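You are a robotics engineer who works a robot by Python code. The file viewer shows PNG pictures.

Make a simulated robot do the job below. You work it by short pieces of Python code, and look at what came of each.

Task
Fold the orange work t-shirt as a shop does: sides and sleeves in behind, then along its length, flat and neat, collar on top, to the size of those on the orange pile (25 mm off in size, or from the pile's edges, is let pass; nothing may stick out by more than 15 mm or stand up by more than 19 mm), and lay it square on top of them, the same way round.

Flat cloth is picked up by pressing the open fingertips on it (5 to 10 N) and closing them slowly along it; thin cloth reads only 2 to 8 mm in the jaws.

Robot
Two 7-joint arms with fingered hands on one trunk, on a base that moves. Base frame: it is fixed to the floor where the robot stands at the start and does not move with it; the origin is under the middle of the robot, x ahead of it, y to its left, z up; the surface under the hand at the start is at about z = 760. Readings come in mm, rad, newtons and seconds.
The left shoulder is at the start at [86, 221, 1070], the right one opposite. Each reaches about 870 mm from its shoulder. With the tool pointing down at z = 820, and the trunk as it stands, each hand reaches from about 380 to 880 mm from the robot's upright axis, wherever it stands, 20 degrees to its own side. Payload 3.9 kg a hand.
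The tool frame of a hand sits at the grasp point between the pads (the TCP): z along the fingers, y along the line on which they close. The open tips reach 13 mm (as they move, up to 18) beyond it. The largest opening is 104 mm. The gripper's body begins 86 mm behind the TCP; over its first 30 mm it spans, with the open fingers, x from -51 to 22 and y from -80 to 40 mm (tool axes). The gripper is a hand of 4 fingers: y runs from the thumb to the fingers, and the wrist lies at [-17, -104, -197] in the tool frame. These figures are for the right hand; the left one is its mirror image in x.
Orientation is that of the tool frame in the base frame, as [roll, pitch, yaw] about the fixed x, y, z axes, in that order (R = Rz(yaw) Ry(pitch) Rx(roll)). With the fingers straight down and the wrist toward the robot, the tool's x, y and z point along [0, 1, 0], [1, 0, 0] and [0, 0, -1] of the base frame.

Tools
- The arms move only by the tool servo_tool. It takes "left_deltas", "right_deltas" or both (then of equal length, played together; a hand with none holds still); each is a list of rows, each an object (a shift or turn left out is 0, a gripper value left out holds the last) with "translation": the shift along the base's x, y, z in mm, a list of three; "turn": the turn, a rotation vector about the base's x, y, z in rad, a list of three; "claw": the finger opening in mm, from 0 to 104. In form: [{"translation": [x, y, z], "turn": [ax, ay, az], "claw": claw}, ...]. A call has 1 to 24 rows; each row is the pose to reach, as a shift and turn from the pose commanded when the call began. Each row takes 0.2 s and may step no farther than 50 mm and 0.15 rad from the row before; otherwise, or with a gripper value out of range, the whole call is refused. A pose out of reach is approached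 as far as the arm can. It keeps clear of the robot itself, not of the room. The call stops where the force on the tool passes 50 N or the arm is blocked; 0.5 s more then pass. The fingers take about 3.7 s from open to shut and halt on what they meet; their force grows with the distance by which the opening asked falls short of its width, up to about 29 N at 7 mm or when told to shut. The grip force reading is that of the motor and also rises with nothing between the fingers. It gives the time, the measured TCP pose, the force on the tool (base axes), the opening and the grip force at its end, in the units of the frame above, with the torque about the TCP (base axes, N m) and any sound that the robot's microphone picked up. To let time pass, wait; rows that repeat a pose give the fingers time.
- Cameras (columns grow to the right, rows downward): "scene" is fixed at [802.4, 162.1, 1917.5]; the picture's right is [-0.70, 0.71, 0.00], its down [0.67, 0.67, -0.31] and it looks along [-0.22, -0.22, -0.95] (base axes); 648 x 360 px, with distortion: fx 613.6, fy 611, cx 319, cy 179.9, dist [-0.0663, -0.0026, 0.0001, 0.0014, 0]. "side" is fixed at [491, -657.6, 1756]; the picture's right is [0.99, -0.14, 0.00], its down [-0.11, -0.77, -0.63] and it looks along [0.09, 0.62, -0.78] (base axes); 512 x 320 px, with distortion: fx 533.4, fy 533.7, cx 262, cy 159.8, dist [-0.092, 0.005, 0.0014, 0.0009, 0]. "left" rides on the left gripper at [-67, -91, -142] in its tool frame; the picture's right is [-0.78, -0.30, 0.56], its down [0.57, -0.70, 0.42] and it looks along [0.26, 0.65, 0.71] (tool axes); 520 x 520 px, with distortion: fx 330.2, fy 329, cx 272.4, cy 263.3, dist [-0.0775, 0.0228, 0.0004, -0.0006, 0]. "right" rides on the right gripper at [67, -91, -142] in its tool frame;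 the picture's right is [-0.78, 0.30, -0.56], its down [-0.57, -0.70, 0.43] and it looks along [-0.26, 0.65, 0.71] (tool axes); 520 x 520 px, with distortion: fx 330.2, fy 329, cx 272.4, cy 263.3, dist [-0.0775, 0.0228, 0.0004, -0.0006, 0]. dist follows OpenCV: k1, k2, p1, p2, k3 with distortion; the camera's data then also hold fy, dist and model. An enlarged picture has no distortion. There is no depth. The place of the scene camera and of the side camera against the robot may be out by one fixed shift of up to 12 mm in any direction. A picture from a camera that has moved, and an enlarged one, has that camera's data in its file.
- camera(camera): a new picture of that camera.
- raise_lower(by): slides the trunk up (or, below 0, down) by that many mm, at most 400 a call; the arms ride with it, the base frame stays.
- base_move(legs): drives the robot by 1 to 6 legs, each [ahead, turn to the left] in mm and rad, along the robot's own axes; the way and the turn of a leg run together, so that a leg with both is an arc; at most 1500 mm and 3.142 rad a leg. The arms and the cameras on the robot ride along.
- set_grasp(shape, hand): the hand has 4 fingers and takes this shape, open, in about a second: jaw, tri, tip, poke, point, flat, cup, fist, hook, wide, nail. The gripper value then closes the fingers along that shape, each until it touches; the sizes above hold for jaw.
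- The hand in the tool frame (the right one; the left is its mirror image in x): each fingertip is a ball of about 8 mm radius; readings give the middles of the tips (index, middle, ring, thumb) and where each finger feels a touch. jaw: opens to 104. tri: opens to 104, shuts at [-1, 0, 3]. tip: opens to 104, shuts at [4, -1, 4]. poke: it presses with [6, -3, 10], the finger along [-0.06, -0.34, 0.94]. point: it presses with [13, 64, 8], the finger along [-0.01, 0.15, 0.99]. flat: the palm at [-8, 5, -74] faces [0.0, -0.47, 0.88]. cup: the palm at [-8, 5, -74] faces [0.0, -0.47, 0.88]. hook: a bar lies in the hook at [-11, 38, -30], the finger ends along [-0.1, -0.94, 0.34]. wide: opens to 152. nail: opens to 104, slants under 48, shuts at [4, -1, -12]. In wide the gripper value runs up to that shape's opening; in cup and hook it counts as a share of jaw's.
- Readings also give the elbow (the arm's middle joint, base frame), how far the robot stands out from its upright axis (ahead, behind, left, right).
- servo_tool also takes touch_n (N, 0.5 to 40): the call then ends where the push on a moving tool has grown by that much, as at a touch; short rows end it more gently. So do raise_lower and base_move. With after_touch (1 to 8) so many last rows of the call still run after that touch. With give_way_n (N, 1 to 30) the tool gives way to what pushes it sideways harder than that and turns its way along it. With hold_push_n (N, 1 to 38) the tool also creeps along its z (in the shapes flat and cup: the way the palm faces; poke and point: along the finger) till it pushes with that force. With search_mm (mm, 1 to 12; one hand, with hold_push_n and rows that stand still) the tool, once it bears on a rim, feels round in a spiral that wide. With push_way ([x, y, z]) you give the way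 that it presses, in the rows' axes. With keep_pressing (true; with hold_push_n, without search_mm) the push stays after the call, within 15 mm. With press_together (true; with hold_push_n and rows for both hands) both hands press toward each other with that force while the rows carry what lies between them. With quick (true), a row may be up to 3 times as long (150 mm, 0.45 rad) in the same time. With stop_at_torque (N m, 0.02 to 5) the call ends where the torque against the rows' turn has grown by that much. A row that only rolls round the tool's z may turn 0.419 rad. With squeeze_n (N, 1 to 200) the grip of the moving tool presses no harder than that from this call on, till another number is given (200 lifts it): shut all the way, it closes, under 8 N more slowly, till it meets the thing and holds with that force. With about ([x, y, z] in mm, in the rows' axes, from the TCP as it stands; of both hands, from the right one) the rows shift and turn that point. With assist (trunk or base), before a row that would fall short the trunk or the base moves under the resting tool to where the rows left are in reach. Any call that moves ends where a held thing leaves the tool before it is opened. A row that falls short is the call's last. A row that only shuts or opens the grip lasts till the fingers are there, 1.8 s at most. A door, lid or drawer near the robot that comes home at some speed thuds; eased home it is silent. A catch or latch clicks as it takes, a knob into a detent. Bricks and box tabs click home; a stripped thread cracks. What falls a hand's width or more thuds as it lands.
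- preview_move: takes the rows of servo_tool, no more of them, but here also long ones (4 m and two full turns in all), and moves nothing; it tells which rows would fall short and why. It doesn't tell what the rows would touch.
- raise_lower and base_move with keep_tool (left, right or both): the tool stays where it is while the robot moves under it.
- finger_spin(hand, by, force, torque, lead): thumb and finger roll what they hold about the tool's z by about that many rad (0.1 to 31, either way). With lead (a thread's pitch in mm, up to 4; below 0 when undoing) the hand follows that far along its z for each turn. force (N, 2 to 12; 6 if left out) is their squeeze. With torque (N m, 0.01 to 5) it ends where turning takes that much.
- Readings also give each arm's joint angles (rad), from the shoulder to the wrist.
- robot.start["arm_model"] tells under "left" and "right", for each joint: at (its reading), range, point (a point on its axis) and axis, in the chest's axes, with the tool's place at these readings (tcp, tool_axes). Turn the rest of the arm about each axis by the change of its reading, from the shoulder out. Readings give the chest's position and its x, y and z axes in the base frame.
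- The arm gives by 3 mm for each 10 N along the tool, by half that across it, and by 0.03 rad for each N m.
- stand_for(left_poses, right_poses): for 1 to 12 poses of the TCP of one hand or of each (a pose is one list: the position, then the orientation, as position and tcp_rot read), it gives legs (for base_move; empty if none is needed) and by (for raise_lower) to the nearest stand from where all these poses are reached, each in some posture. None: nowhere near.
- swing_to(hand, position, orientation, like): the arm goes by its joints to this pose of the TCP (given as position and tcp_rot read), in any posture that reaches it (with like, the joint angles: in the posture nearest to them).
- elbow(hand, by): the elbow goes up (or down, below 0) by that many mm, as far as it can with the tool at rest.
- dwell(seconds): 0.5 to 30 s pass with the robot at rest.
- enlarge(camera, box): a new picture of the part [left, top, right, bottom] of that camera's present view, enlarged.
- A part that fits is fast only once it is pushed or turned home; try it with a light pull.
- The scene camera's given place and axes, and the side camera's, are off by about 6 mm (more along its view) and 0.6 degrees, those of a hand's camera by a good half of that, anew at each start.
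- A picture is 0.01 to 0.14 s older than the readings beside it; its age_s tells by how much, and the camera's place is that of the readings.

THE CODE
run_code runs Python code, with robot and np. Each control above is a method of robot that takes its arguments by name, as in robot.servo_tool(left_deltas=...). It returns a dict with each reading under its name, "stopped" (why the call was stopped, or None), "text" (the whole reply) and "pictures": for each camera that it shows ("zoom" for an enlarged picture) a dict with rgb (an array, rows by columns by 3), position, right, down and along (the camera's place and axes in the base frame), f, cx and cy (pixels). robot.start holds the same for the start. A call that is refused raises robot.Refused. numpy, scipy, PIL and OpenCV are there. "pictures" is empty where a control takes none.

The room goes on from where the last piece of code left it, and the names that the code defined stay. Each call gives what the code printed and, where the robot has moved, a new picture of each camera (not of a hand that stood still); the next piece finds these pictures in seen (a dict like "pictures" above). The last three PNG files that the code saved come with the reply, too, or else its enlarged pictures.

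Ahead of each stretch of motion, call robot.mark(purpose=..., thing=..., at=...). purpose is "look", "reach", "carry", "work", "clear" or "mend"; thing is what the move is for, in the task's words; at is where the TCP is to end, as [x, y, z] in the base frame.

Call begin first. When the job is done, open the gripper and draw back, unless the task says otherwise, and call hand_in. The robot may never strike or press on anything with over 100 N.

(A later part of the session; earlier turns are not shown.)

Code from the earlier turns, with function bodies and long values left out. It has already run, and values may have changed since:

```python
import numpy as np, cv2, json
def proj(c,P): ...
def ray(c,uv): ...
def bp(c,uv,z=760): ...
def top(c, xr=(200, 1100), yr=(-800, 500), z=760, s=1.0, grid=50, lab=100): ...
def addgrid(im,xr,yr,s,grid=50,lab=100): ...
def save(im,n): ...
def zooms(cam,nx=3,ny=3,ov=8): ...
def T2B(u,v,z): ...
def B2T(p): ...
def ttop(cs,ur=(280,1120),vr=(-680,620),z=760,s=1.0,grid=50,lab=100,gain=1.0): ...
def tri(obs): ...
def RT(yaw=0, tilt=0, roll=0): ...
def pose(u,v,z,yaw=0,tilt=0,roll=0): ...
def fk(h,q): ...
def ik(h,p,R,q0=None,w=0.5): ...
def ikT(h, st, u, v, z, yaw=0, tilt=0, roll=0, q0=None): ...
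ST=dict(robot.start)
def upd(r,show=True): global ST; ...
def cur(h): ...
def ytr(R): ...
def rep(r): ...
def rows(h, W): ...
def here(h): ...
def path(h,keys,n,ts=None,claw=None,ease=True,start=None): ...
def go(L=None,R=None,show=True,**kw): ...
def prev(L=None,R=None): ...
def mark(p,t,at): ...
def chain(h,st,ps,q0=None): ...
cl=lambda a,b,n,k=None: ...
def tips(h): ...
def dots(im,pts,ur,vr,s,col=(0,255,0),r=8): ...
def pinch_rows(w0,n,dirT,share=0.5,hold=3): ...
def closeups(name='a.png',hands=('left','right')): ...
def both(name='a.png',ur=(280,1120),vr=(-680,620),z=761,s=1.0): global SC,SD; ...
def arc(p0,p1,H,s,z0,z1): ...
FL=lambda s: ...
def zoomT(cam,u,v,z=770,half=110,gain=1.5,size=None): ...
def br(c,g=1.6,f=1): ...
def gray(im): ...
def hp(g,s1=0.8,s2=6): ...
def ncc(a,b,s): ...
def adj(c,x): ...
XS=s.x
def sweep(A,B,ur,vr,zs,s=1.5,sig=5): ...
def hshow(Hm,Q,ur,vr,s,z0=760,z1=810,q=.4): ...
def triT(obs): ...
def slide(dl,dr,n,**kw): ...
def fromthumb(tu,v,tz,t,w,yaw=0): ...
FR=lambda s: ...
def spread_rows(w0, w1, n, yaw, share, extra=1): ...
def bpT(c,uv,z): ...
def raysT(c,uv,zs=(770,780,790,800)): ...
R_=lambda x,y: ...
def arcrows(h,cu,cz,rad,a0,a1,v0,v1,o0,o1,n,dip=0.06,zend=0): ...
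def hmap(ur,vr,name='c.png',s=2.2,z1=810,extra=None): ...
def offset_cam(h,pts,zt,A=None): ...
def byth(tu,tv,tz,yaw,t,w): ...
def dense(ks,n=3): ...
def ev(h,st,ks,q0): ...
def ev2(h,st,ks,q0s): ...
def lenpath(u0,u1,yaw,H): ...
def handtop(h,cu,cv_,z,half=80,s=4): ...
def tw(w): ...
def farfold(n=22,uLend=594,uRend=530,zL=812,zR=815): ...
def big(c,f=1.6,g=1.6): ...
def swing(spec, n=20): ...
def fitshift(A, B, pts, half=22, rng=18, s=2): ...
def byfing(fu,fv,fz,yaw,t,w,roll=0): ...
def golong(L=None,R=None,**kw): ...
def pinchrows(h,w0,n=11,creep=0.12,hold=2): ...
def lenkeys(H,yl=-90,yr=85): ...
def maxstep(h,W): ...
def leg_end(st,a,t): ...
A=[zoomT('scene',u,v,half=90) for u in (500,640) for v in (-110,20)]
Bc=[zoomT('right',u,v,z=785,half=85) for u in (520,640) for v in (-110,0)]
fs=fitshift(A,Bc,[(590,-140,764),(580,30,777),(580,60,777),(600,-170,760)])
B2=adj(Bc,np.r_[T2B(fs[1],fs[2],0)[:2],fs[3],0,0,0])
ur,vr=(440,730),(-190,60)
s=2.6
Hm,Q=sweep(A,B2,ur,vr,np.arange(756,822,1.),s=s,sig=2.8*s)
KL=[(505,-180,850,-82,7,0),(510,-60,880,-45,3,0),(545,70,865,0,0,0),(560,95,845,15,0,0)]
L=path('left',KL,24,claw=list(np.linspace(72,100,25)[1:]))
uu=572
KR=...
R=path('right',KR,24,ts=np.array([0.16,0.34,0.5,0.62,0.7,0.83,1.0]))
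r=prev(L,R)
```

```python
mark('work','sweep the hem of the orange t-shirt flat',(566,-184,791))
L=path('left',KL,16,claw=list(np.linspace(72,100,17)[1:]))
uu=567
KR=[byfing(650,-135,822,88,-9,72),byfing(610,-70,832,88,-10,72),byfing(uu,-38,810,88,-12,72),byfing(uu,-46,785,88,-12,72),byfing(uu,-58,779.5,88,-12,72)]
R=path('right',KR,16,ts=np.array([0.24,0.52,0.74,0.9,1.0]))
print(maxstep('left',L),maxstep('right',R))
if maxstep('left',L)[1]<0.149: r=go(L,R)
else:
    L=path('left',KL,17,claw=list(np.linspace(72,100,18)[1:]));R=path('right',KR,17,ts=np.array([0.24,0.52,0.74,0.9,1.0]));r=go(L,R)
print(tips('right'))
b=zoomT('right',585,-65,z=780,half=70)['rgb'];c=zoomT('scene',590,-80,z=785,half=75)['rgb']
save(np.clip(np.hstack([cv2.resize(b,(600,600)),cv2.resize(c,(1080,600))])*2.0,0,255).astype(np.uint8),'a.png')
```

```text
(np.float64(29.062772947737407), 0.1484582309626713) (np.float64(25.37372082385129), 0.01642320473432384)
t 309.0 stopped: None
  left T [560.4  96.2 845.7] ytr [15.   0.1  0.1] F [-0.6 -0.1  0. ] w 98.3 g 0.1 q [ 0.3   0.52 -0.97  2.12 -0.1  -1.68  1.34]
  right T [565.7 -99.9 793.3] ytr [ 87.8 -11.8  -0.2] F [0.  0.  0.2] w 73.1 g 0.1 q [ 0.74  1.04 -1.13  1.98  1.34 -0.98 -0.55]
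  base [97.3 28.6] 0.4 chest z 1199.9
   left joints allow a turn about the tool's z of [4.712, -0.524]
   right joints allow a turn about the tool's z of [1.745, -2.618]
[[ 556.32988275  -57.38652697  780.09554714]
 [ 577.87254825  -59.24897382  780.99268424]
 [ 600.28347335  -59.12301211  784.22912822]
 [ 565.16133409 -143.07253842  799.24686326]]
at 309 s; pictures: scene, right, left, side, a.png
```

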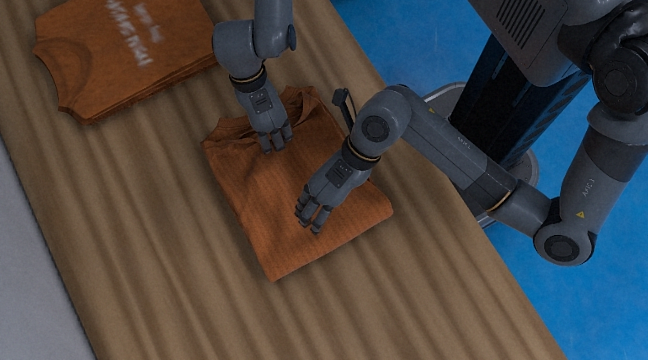

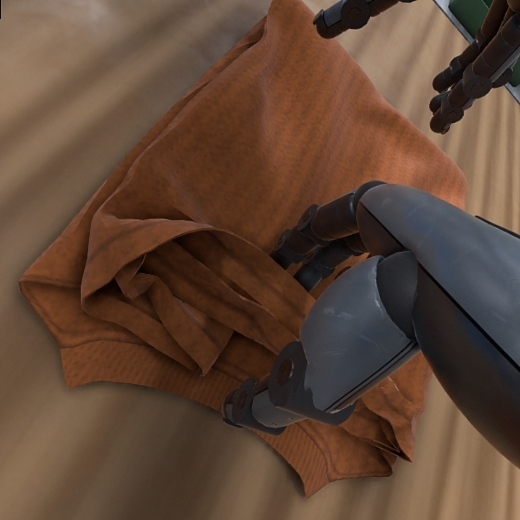

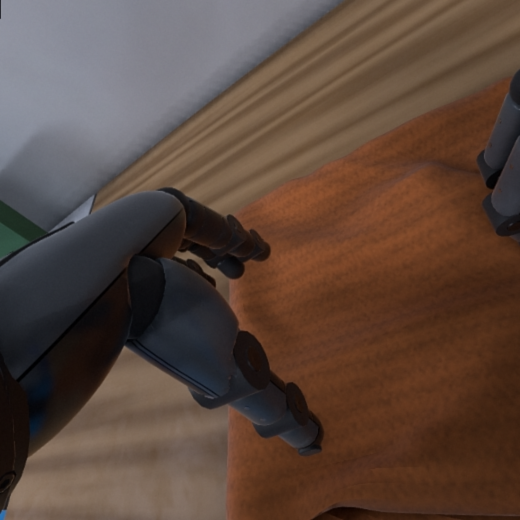

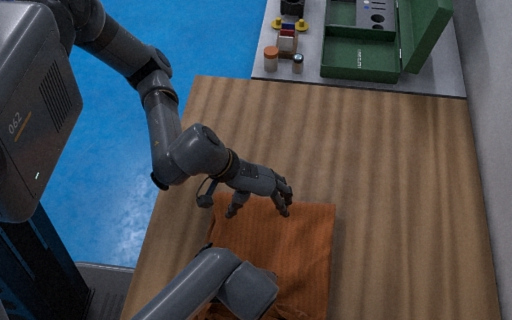

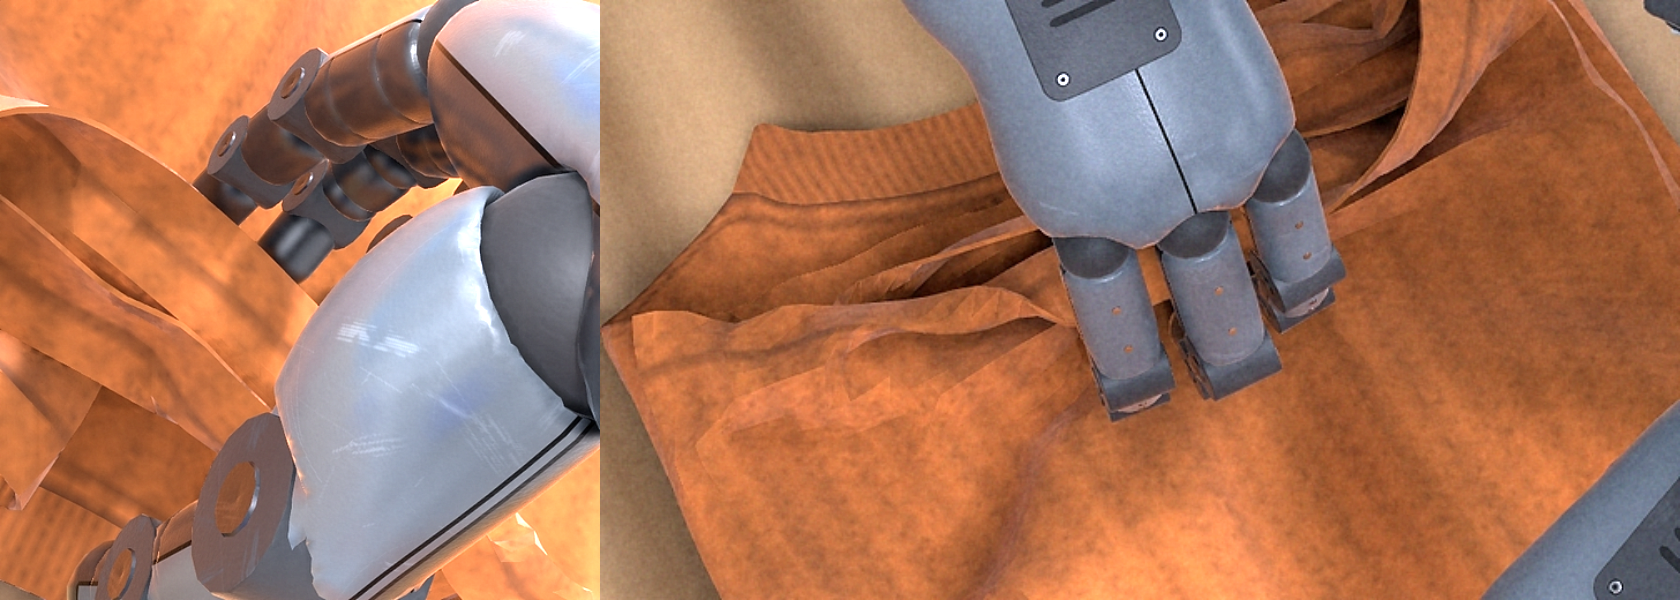

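```python
KR=[byfing(uu,-80,778.5,88,-12,72),byfing(uu,-110,777.5,88,-12,72),byfing(uu,-138,778,88,-12,72),byfing(uu,-156,790,88,-12,72)]
R=path('right',KR,11)
r=go(None,R)
both('a.png',ur=(380,800),vr=(-260,300),z=778,s=2.0)
b=zoomT('right',570,-105,z=780,half=110)['rgb']
save(np.clip(cv2.resize(b,(900,900))*2.0,0,255).astype(np.uint8),'b.png')
```

```text
t 311.9 stopped: None
  left T [560.3  96.  845.8] ytr [14.9  0.1  0.1] F [-0.4  0.1 -0.1] w 98.3 g 0.1 q [ 0.3   0.52 -0.97  2.11 -0.1  -1.68  1.34]
  right T [ 565.7 -199.   802.6] ytr [ 87.9 -12.2   0. ] F [-0.2  0.3 -0.1] w 72.7 g 0.2 q [ 0.67  1.27 -1.06  1.98  1.55 -0.96 -0.81]
  base [97.3 28.6] 0.4 chest z 1200.7
   right joints allow a turn about the tool's z of [3.142, -2.793]
at 313 s; pictures: scene, right, side, a.png, b.png
```

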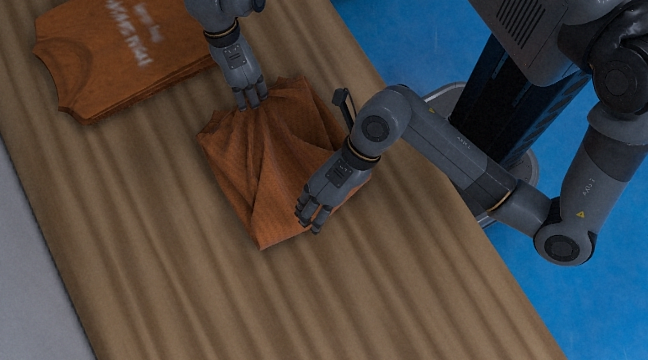

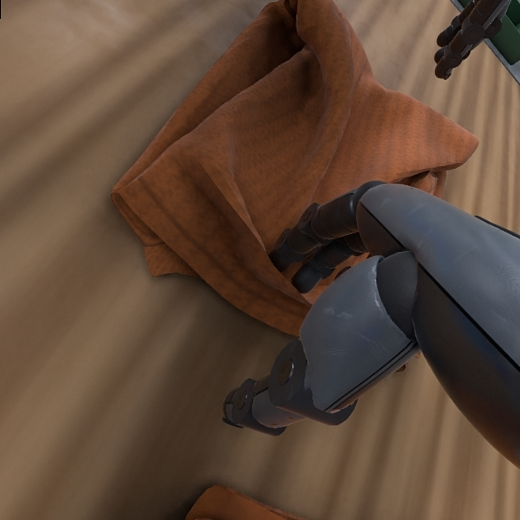

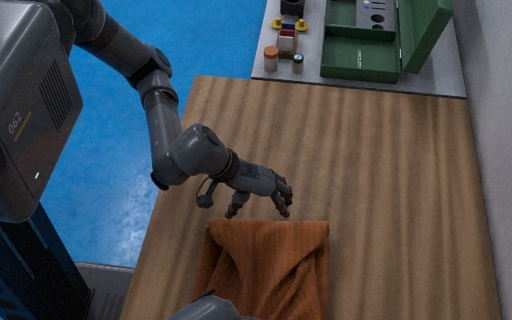

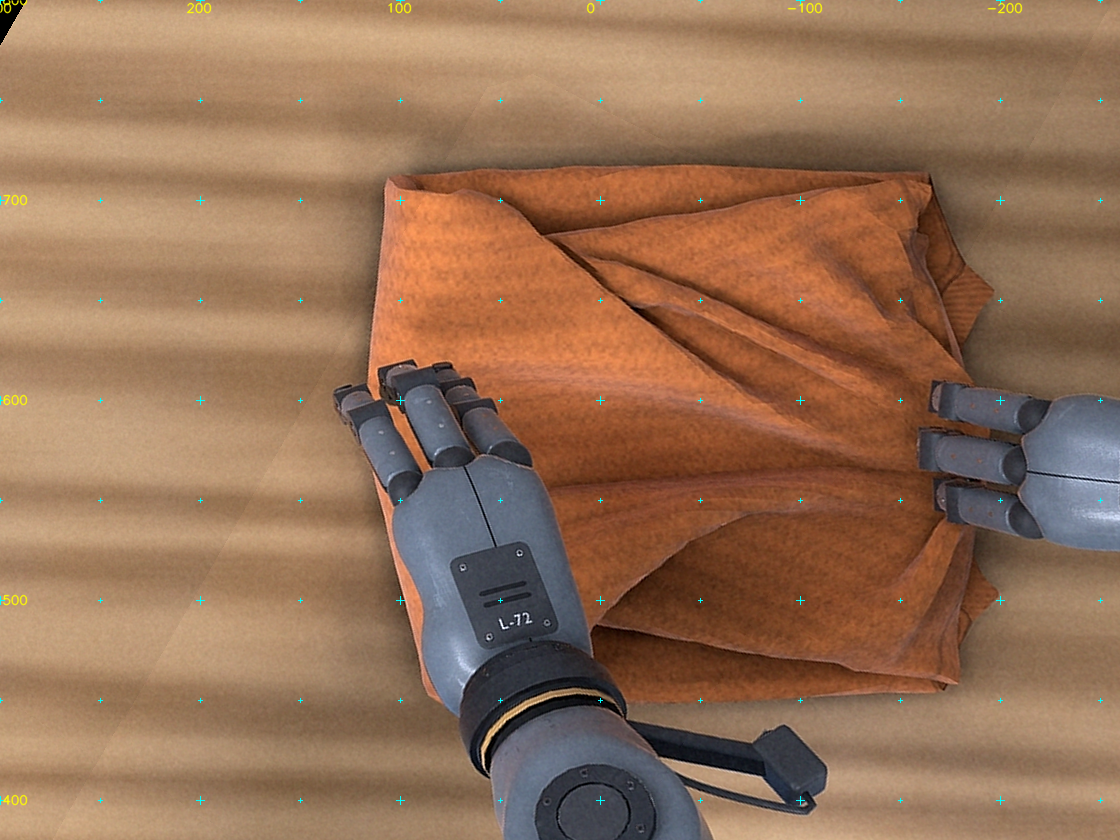

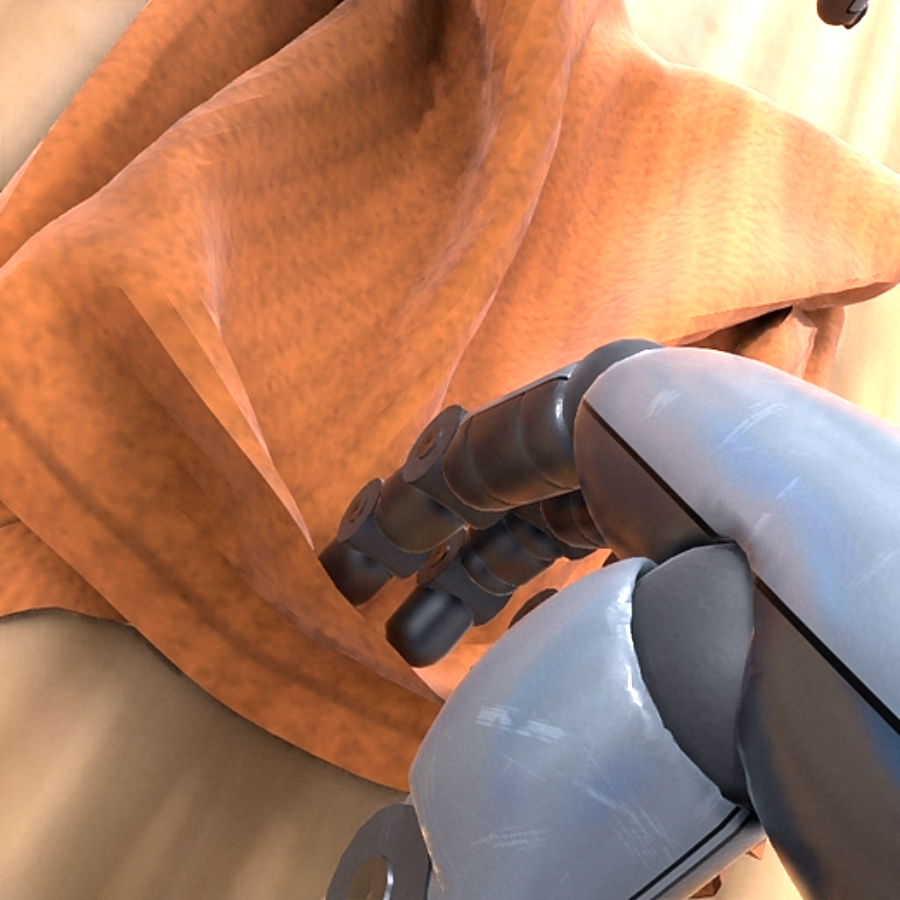

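```python
Hm,Q=hmap((430,740),(-130,150),'c.png',s=2.2,z1=830)
a=robot.camera(camera='left')['pictures']['left']['rgb']
b=zoomT('side',585,10,z=780,half=130)['rgb'];c=zoomT('scene',585,-30,z=780,half=190)['rgb']
save(np.clip(np.hstack([cv2.resize(a,(700,700)),cv2.resize(b,(1120,700))])*1.7,0,255).astype(np.uint8),'a.png')
save(np.clip(cv2.resize(c,None,fx=2,fy=2)*1.9,0,255).astype(np.uint8),'b.png')
```

```text
at 313 s; pictures: c.png, a.png, b.png
```

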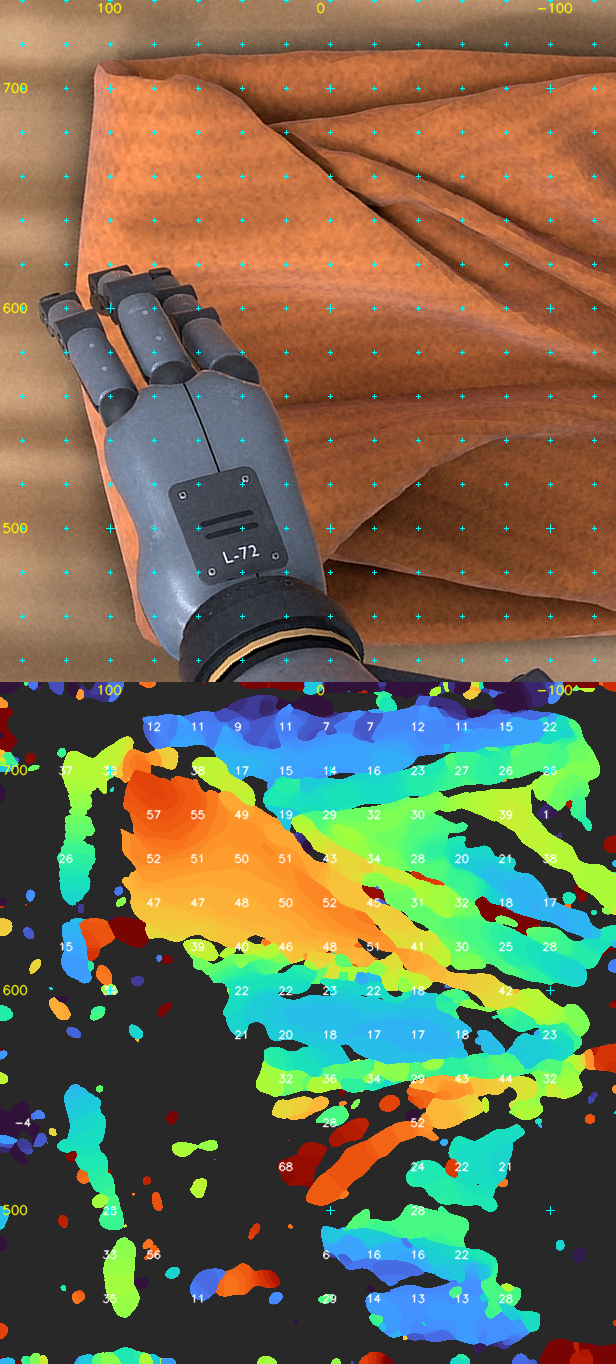

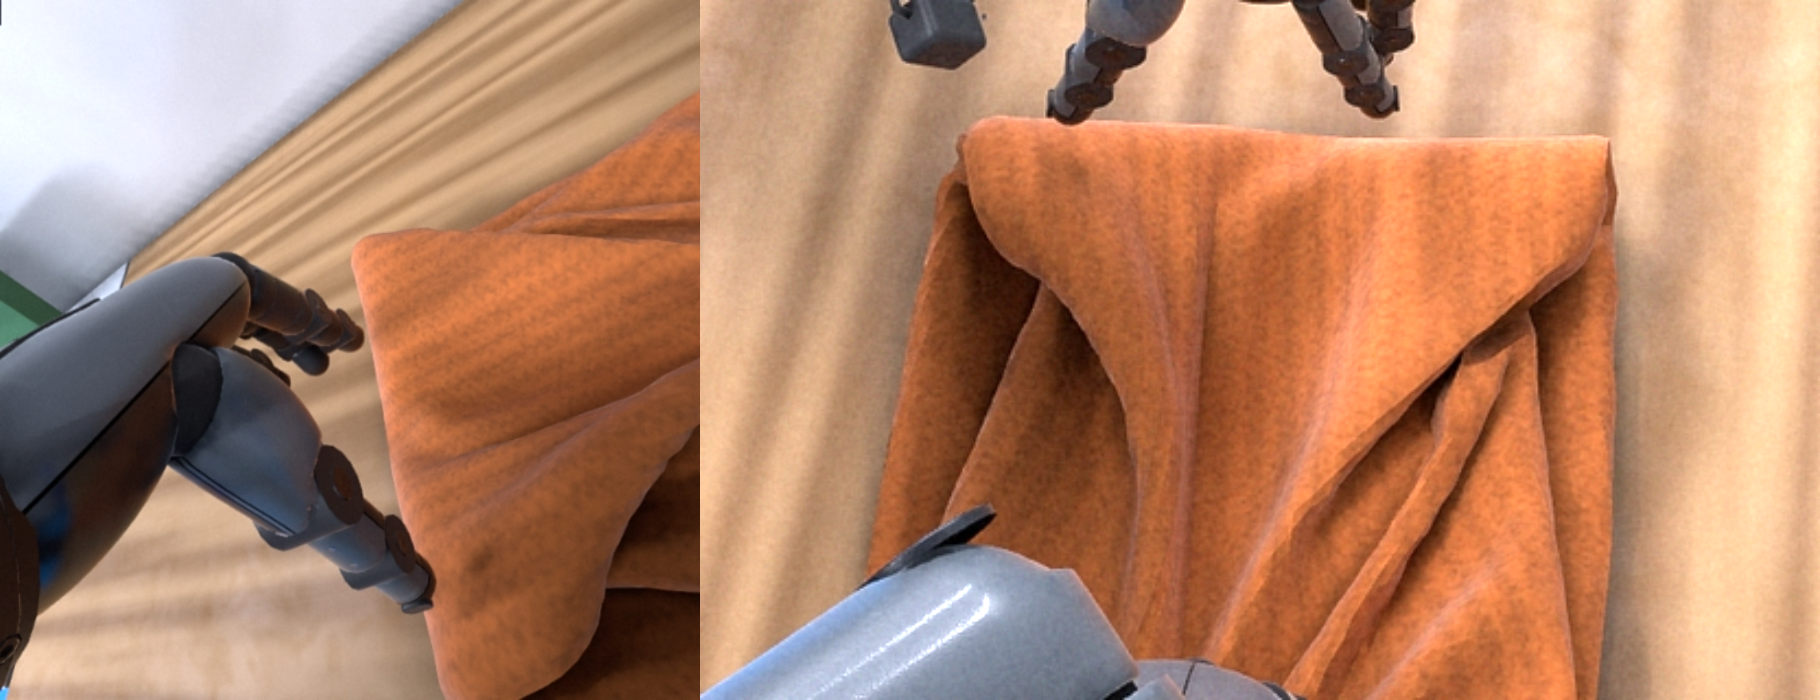

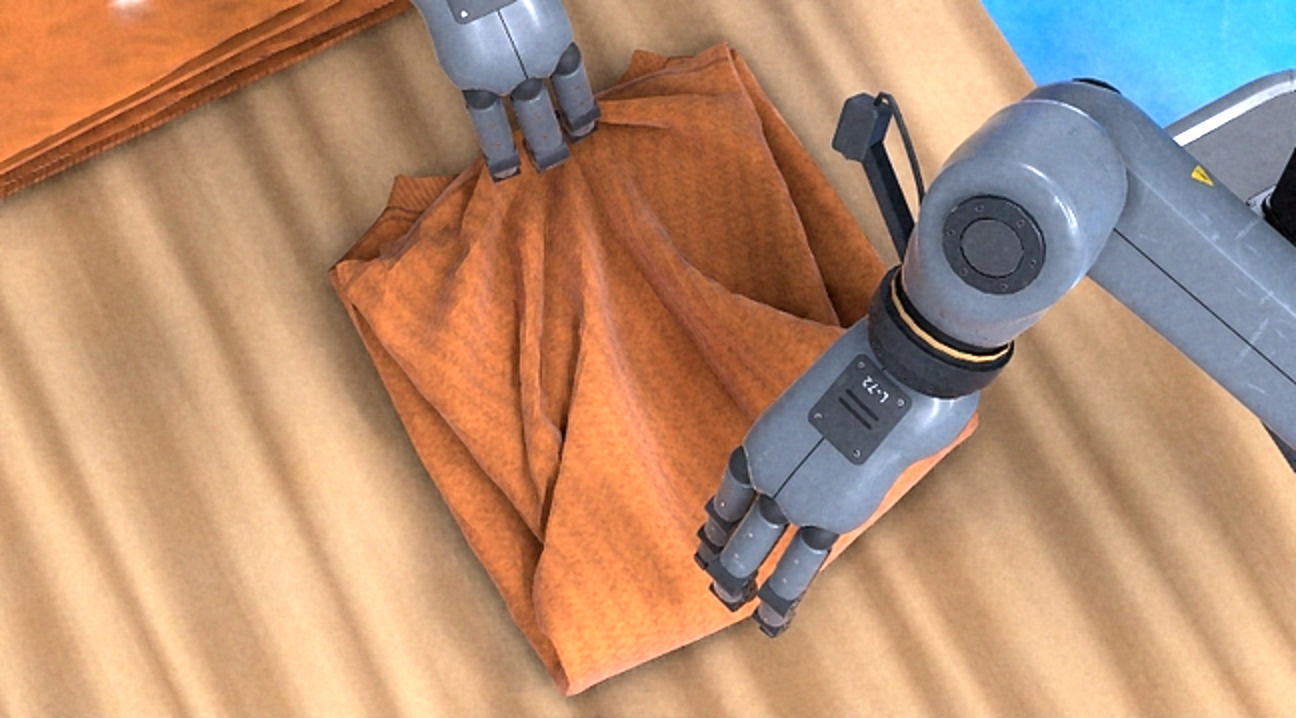

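```python
mark('mend','pleats at the fold of the orange t-shirt',(675,70,860))
KR=[(566,-197,835,88,-10,0),(600,-130,885,88,-4,0),(672,68,868,88,0,0)]
KL=[(535,120,875,-25,0,0),(497,60,875,-90,0,0)]
R=path('right',KR,20,ts=np.array([0.17,0.45,1.0]),claw=list(np.linspace(73,104,21)[1:]));L=path('left',KL,20,claw=104)
print(maxstep('left',L),maxstep('right',R))
r=prev(L,R)
if 'every row is in reach' in r['text']:
    r=go(L,R)
    both('a.png',ur=(380,800),vr=(-260,300),z=778,s=2.0)
```

```text
(np.float64(7.831634242676892), 0.11661910832454842) (np.float64(24.00316872547134), 0.025746535383961124)
every row is in reach
left fingertips at the last pose, as now bent (base frame): [[469.0, -124.0, 871.0], [490.0, -132.0, 871.0], [514.0, -139.0, 874.0], [510.0, -17.0, 873.0]]
right fingertips at the last pose, as now bent (base frame): [[669.0, -67.0, 864.0], [689.0, -74.0, 864.0], [711.0, -80.0, 867.0], [654.0, -154.0, 865.0]]
t 317.8 stopped: None
  left T [496.7  60.5 874.9] ytr [-89.9  -0.    0.1] F [-0.1  0.5  0. ] w 99.7 g 0.1 q [ 0.61  0.99 -0.94  2.29  1.27 -1.03 -0.36]
  right T [672.8  67.6 868.2] ytr [88.2 -0.1  0.2] F [-0.2 -0.6  0.2] w 94.3 g 0.1 q [ 1.05  0.6  -1.09  1.49  1.55 -1.   -0.61]
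  base [97.3 28.6] 0.4 chest z 1199.9
   left joints allow a turn about the tool's z of [1.396, -2.269]
   right joints allow a turn about the tool's z of [1.396, -1.047]
at 319 s; pictures: scene, right, left, side, a.png, b.png
```

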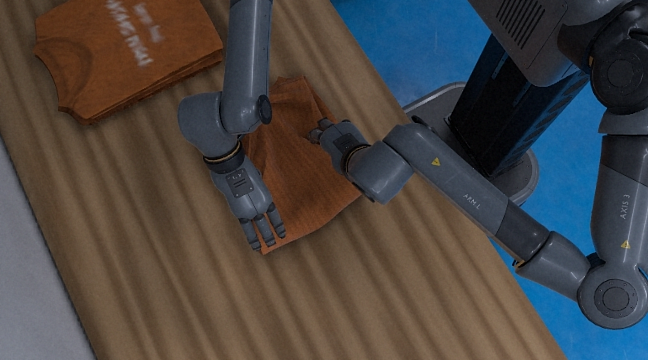

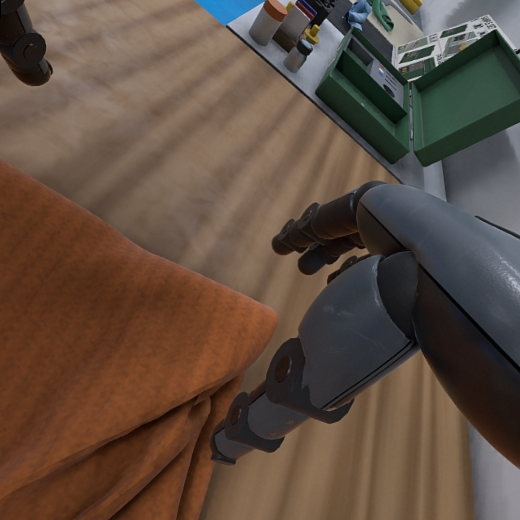

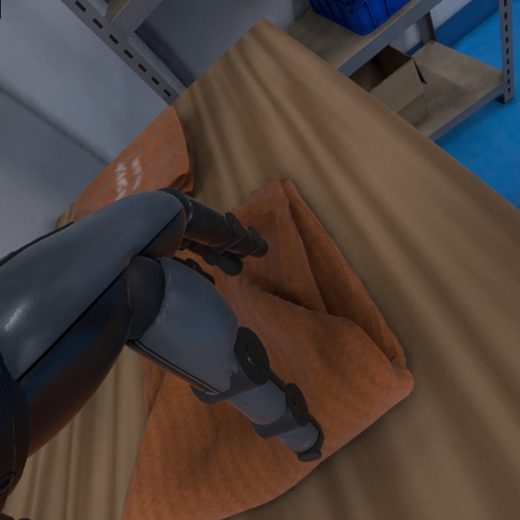

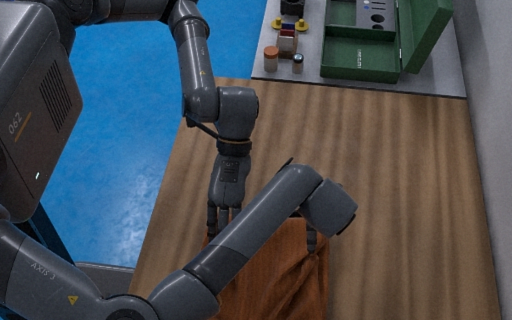

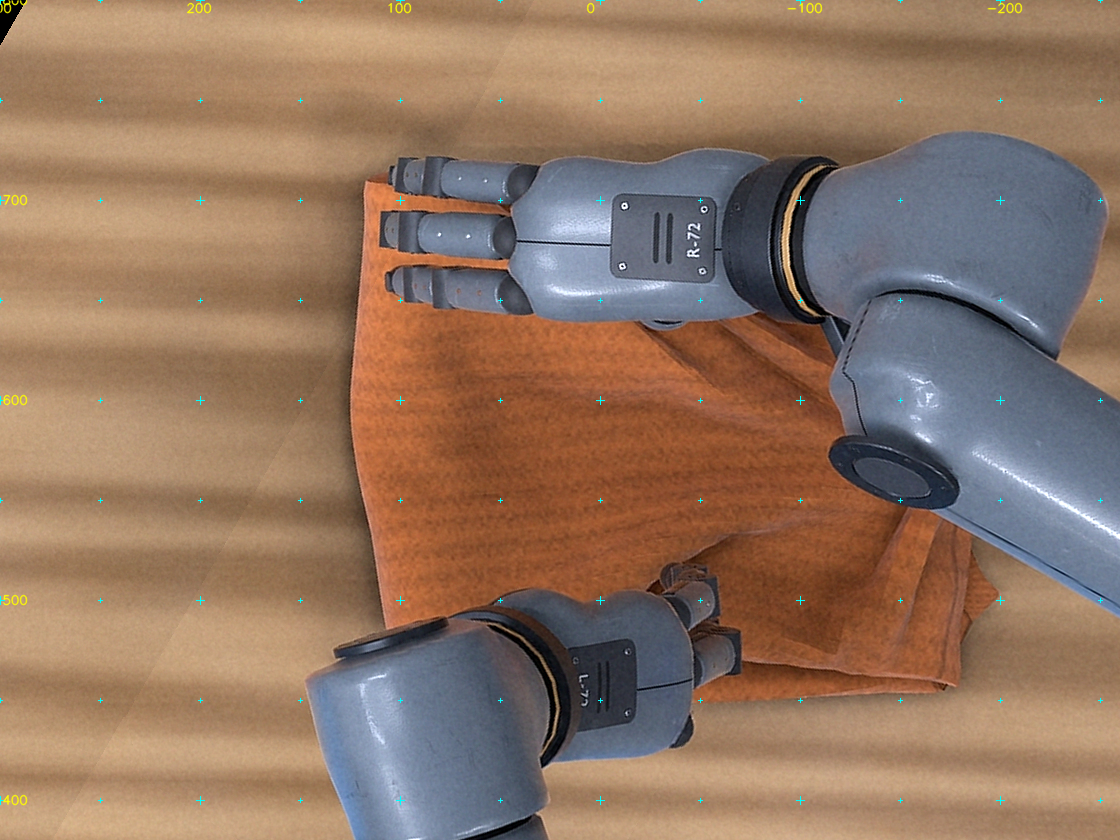

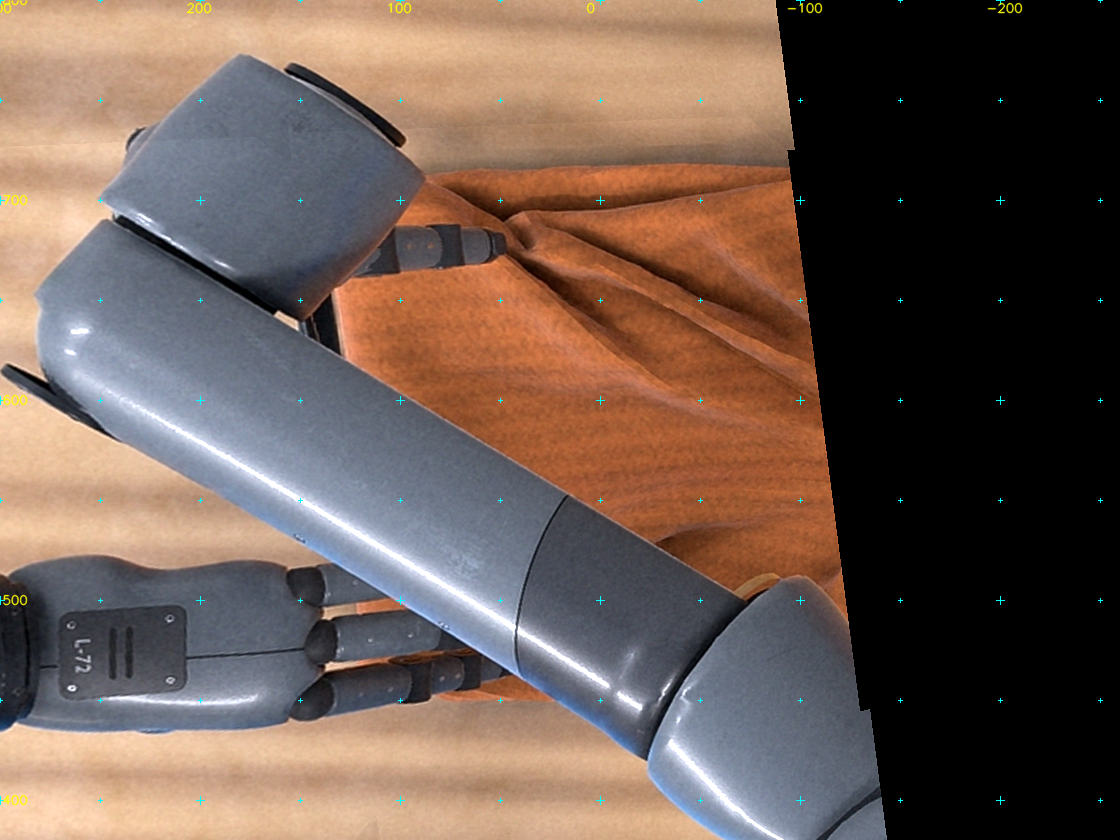

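```python
CL=zoomT('left',495,50,z=795,half=95);CR=zoomT('right',670,55,z=795,half=95)
def ov(c,pts,sz=750):
    im=np.clip(cv2.resize(c['rgb'],(sz,sz))*1.9,0,255).astype(np.uint8).copy();k=sz/c['rgb'].shape[0]
    for (p,col) in pts:
        x,y=proj(c,T2B(*p))*k;cv2.circle(im,(int(x),int(y)),3,col,-1)
    return im
pl=[((u,v,800),(0,255,255) if v else (255,255,0)) for u in (460,480,500,520,540) for v in range(-40,141,20)]
pr=[((u,v,795),(0,255,255) if v else (255,255,0)) for u in (630,650,670,690,710) for v in range(-40,141,20)]
save(np.hstack([ov(CL,pl),ov(CR,pr)]),'a.png')
A=[zoomT('scene',u,v,half=90) for u in (500,640) for v in (-60,70)]
ims=[]
for cam,ur,vr,sh in(('left',(430,600),(-70,150),(-4,-5,-3)),('right',(570,740),(-70,150),(3.5,-12,4))):
    Bc=[zoomT(cam,u,v,z=790,half=80) for u in (ur[0]+45,ur[1]-45) for v in (-10,100)]
    B2=adj(Bc,np.r_[T2B(sh[0],sh[1],0)[:2],sh[2],0,0,0]);s=3
    AA=A if cam=='left' else adj([zoomT('side',u,v,half=90) for u in (640,) for v in (-10,90)],XS)
    Hm,Q=sweep(AA,B2,ur,vr,np.arange(756,830,1.),s=s,sig=3.4*s)
    ims.append(hshow(Hm,Q,ur,vr,s,z1=830,q=0.33))
save(np.hstack(ims),'b.png')
```

```text
at 324 s; pictures: a.png, b.png
```

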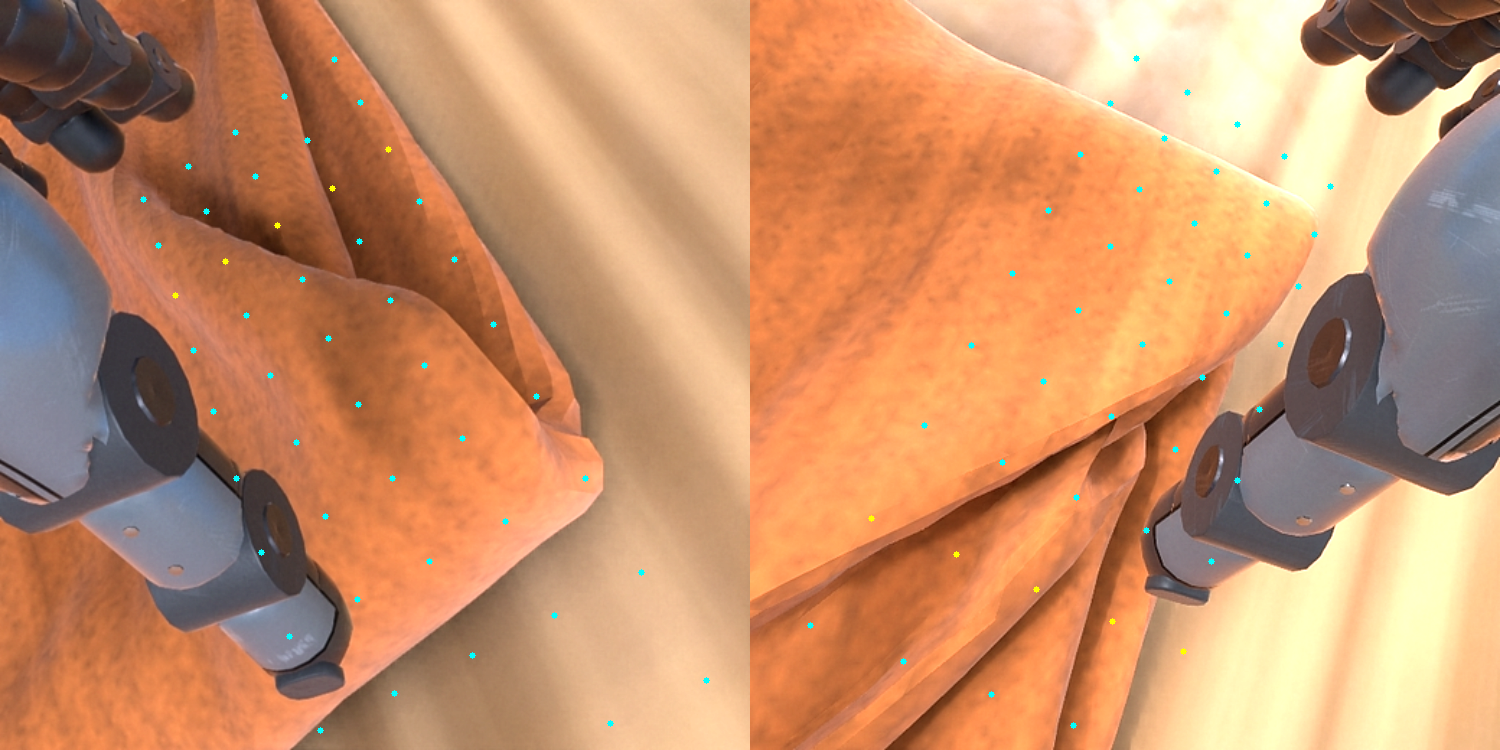

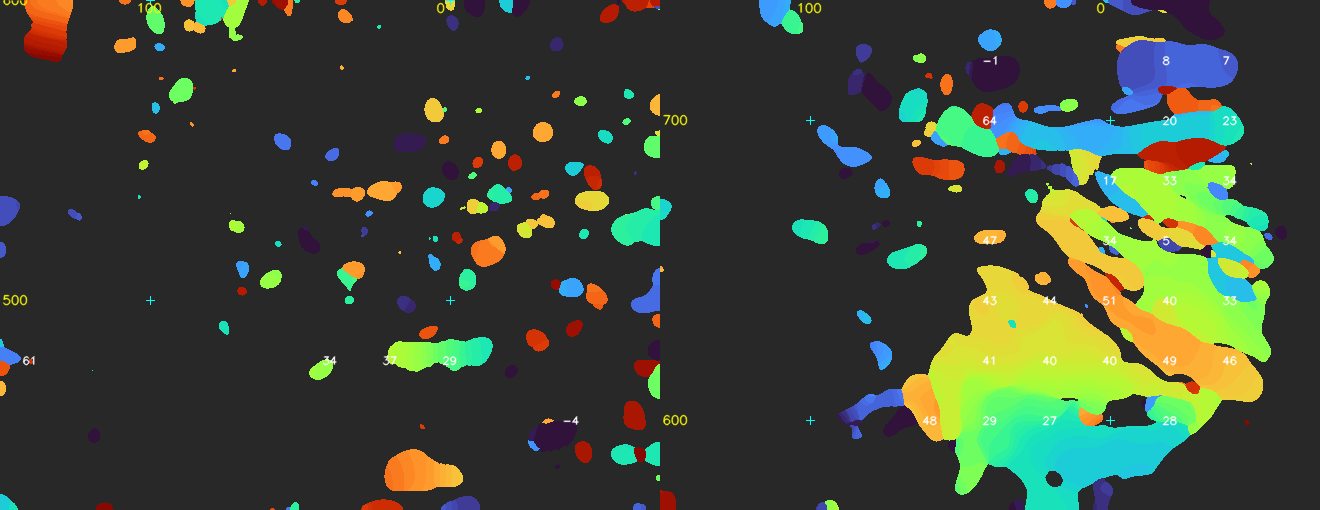

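```python
mark('mend','pleats at the fold of the orange t-shirt',(678,122,791))
L=path('left',[(489,67,835,-90,0,0),(488,67,797,-90,0,0)],6);R=path('right',[(677,79,828,88,0,0),(678,79,791.5,88,0,0)],6)
wl,wr=ST['left_gripper_width'],ST['right_gripper_width'];print(wl,wr)
n=17
for i in range(1,n+1):
    w=100*(1-i/n)+12*i/n;k=i/n
    L.append((488,67+(100-w)/2+3*k,797,-90,2*k,0,w));R.append((678,79+(100-w)/2+3*k,791.5,88,0,0,w))
r=go(L,R)
print(tips('left'),tips('right'))
both('a.png',ur=(380,800),vr=(-260,300),z=778,s=2.0)
closeups('c.png')
```

```text
99.7 94.3
t 329.4 stopped: None
  left T [488.  113.7 797.1] ytr [-89.9   2.1  -0.1] F [-0.4 -0.4  0.6] w 15.5 g 20.8 q [ 0.44  1.09 -0.97  2.2   1.32 -0.85 -0.63]
  right T [677.  126.7 791.4] ytr [87.7  0.1 -0.4] F [-0.1 -0.9  0.1] w 13.3 g 17.6 q [ 1.04  0.33 -1.17  1.19  1.49 -0.88 -0.7 ]
  base [97.3 28.6] 0.4 chest z 1200.8
   left joints allow a turn about the tool's z of [1.571, -2.793]
   right joints allow a turn about the tool's z of [1.571, -0.524]
[[480.11415351 101.80222318 795.14910753]
 [498.91694439  99.81621952 794.48514638]
 [518.21563867 102.43065883 796.45367536]
 [488.46963063 124.1519074  795.61560223]] [[670.1774243  139.11228055 787.66826639]
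 [687.70578179 139.50157316 787.99251211]
 [708.92815106 137.63525394 790.8399487 ]
 [676.27458369 111.94132128 788.57580147]]
at 332 s; pictures: scene, right, left, side, a.png, b.png, c.png
```

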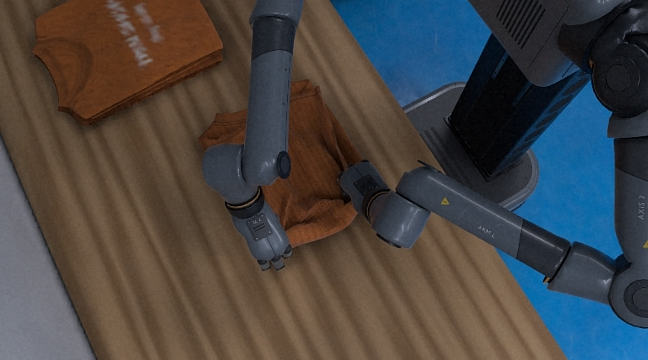

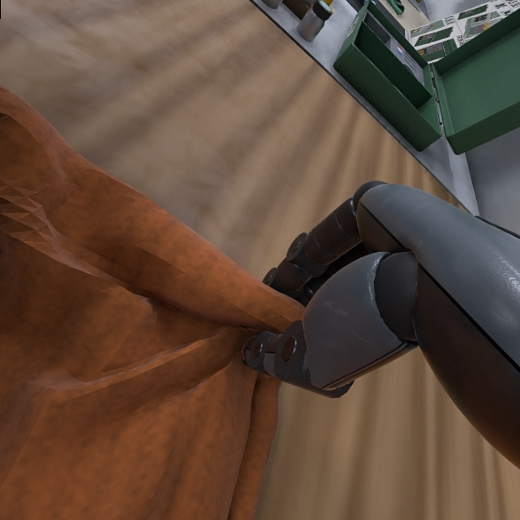

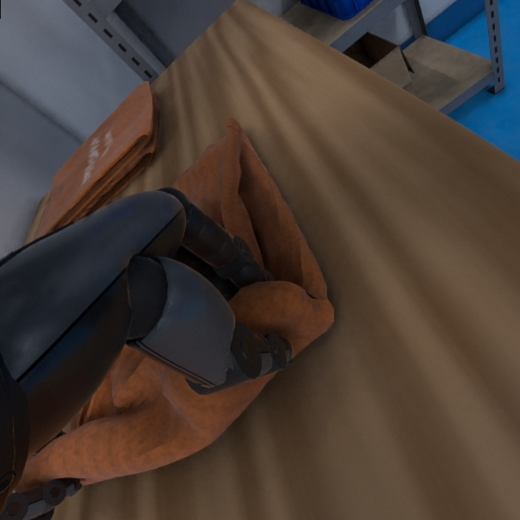

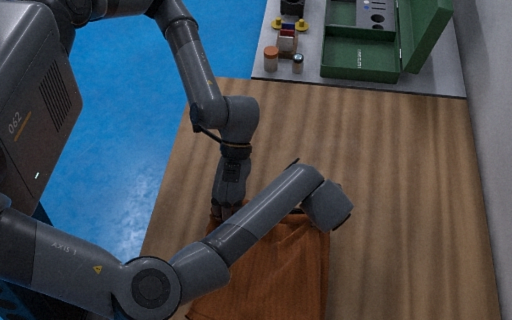

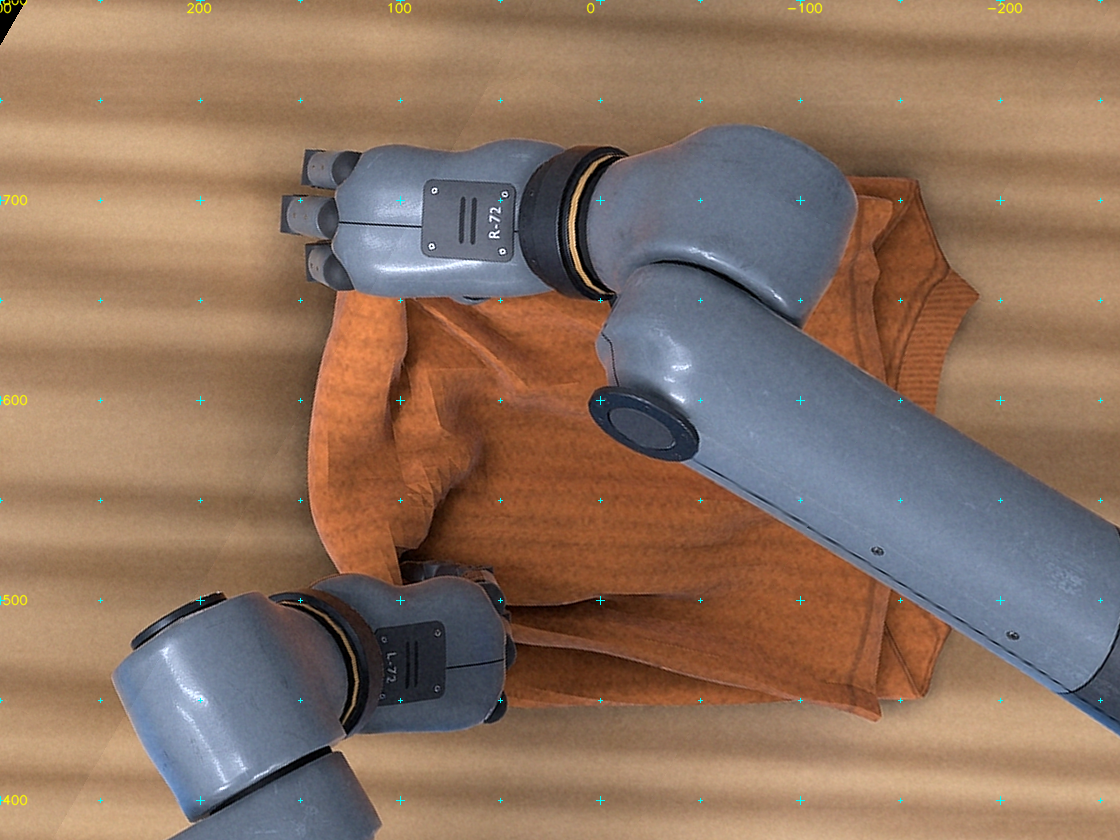

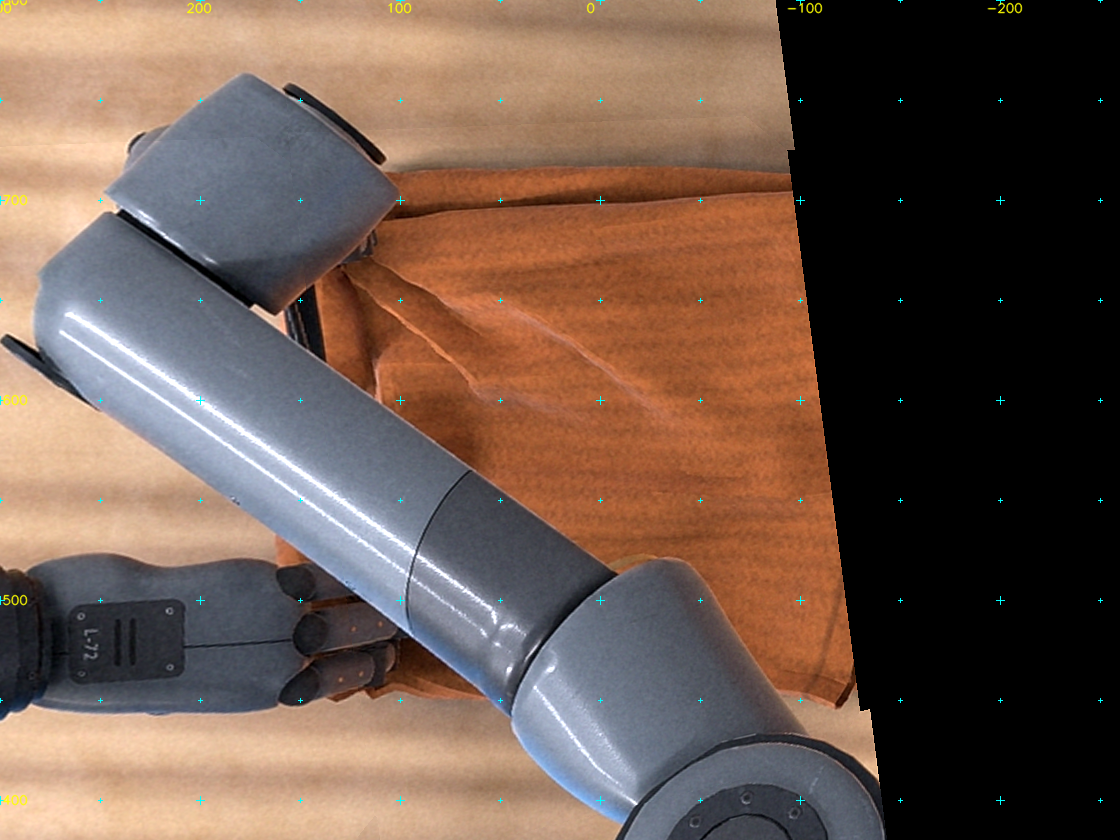

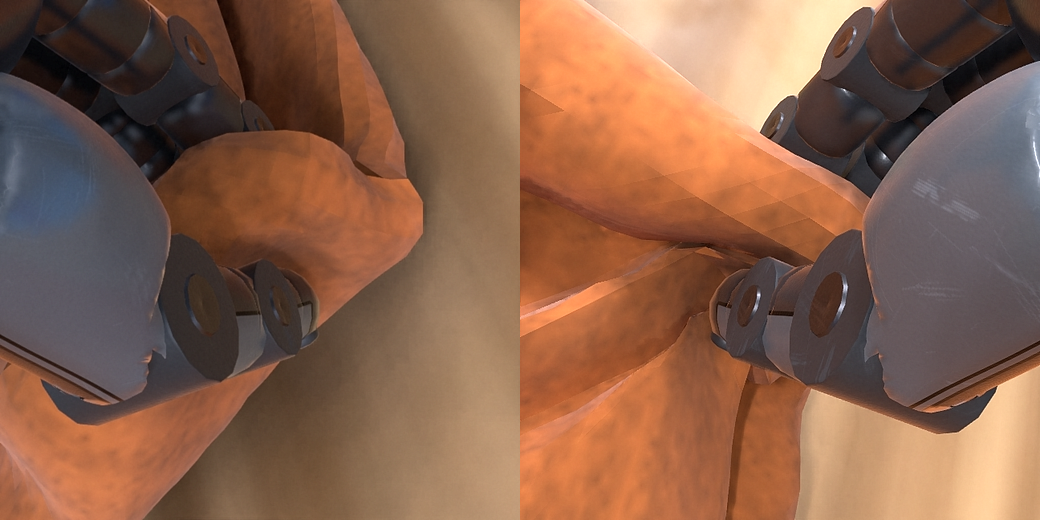

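```python
hl,hr=here('left'),here('right')
fl=B2T(T2B(*hl[:3])+RT(*hl[3:])@np.array([0,14/2+8.3,4.0]))
tr=B2T(T2B(*hr[:3])+RT(*hr[3:])@np.array([0,-(13/2+9),3.0]))
n=12;L=[];R=[]
for i in range(1,n+1):
    k=i/n;w=14+(85-14)*k
    L.append(byfing(fl[0],fl[1]+4*k,fl[2]+2*k,-90,2-22*k,w));R.append(byth(tr[0],tr[1]+4*k,tr[2]+4*k,88,20*k,w))
r=prev(L,R)
if 'every row is in reach' in r['text']:
    r=go(L,R)
    print(tips('left'),tips('right'))
    both('a.png',ur=(380,800),vr=(-260,300),z=778,s=2.0)
    closeups('c.png')
```

```text
every row is in reach
left fingertips at the last pose, as now bent (base frame): [[500.0, 8.0, 808.0], [518.0, 3.0, 809.0], [538.0, 2.0, 815.0], [514.0, 29.0, 819.0]]
right fingertips at the last pose, as now bent (base frame): [[693.0, -10.0, 813.0], [711.0, -16.0, 813.0], [727.0, -28.0, 813.0], [692.0, -35.0, 805.0]]
t 337.8 stopped: None
  left T [488.  148.9 816.9] ytr [-90.1 -19.8  -0.1] F [-0.2  0.1 -0.5] w 85.7 g 0.1 q [ 0.61  1.06 -1.07  2.26  1.1  -1.21 -0.34]
  right T [678.7 161.7 812.8] ytr [88.  20.   0.3] F [ 0.3 -0.7  0.4] w 85.3 g 0.1 q [ 0.92  0.31 -0.97  1.15  1.73 -0.8  -1.02]
  base [97.3 28.6] 0.4 chest z 1200.2
   left joints allow a turn about the tool's z of [1.571, -2.793]
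   right joints allow a turn about the tool's z of [0.349, -0.524]
[[477.50983757 103.74706432 796.41244596]
 [499.00844547 103.17417707 796.09360602]
 [521.8085615  101.46576367 799.51062701]
 [487.42624002 196.64478291 830.28188414]] [[669.67968181 210.48650039 826.25529096]
 [691.73433501 208.76300771 826.21233188]
 [714.61594805 207.29087977 829.77949098]
 [676.30121527 114.65222019 792.8584942 ]]
at 338 s; pictures: scene, right, left, side, a.png, b.png, c.png
```

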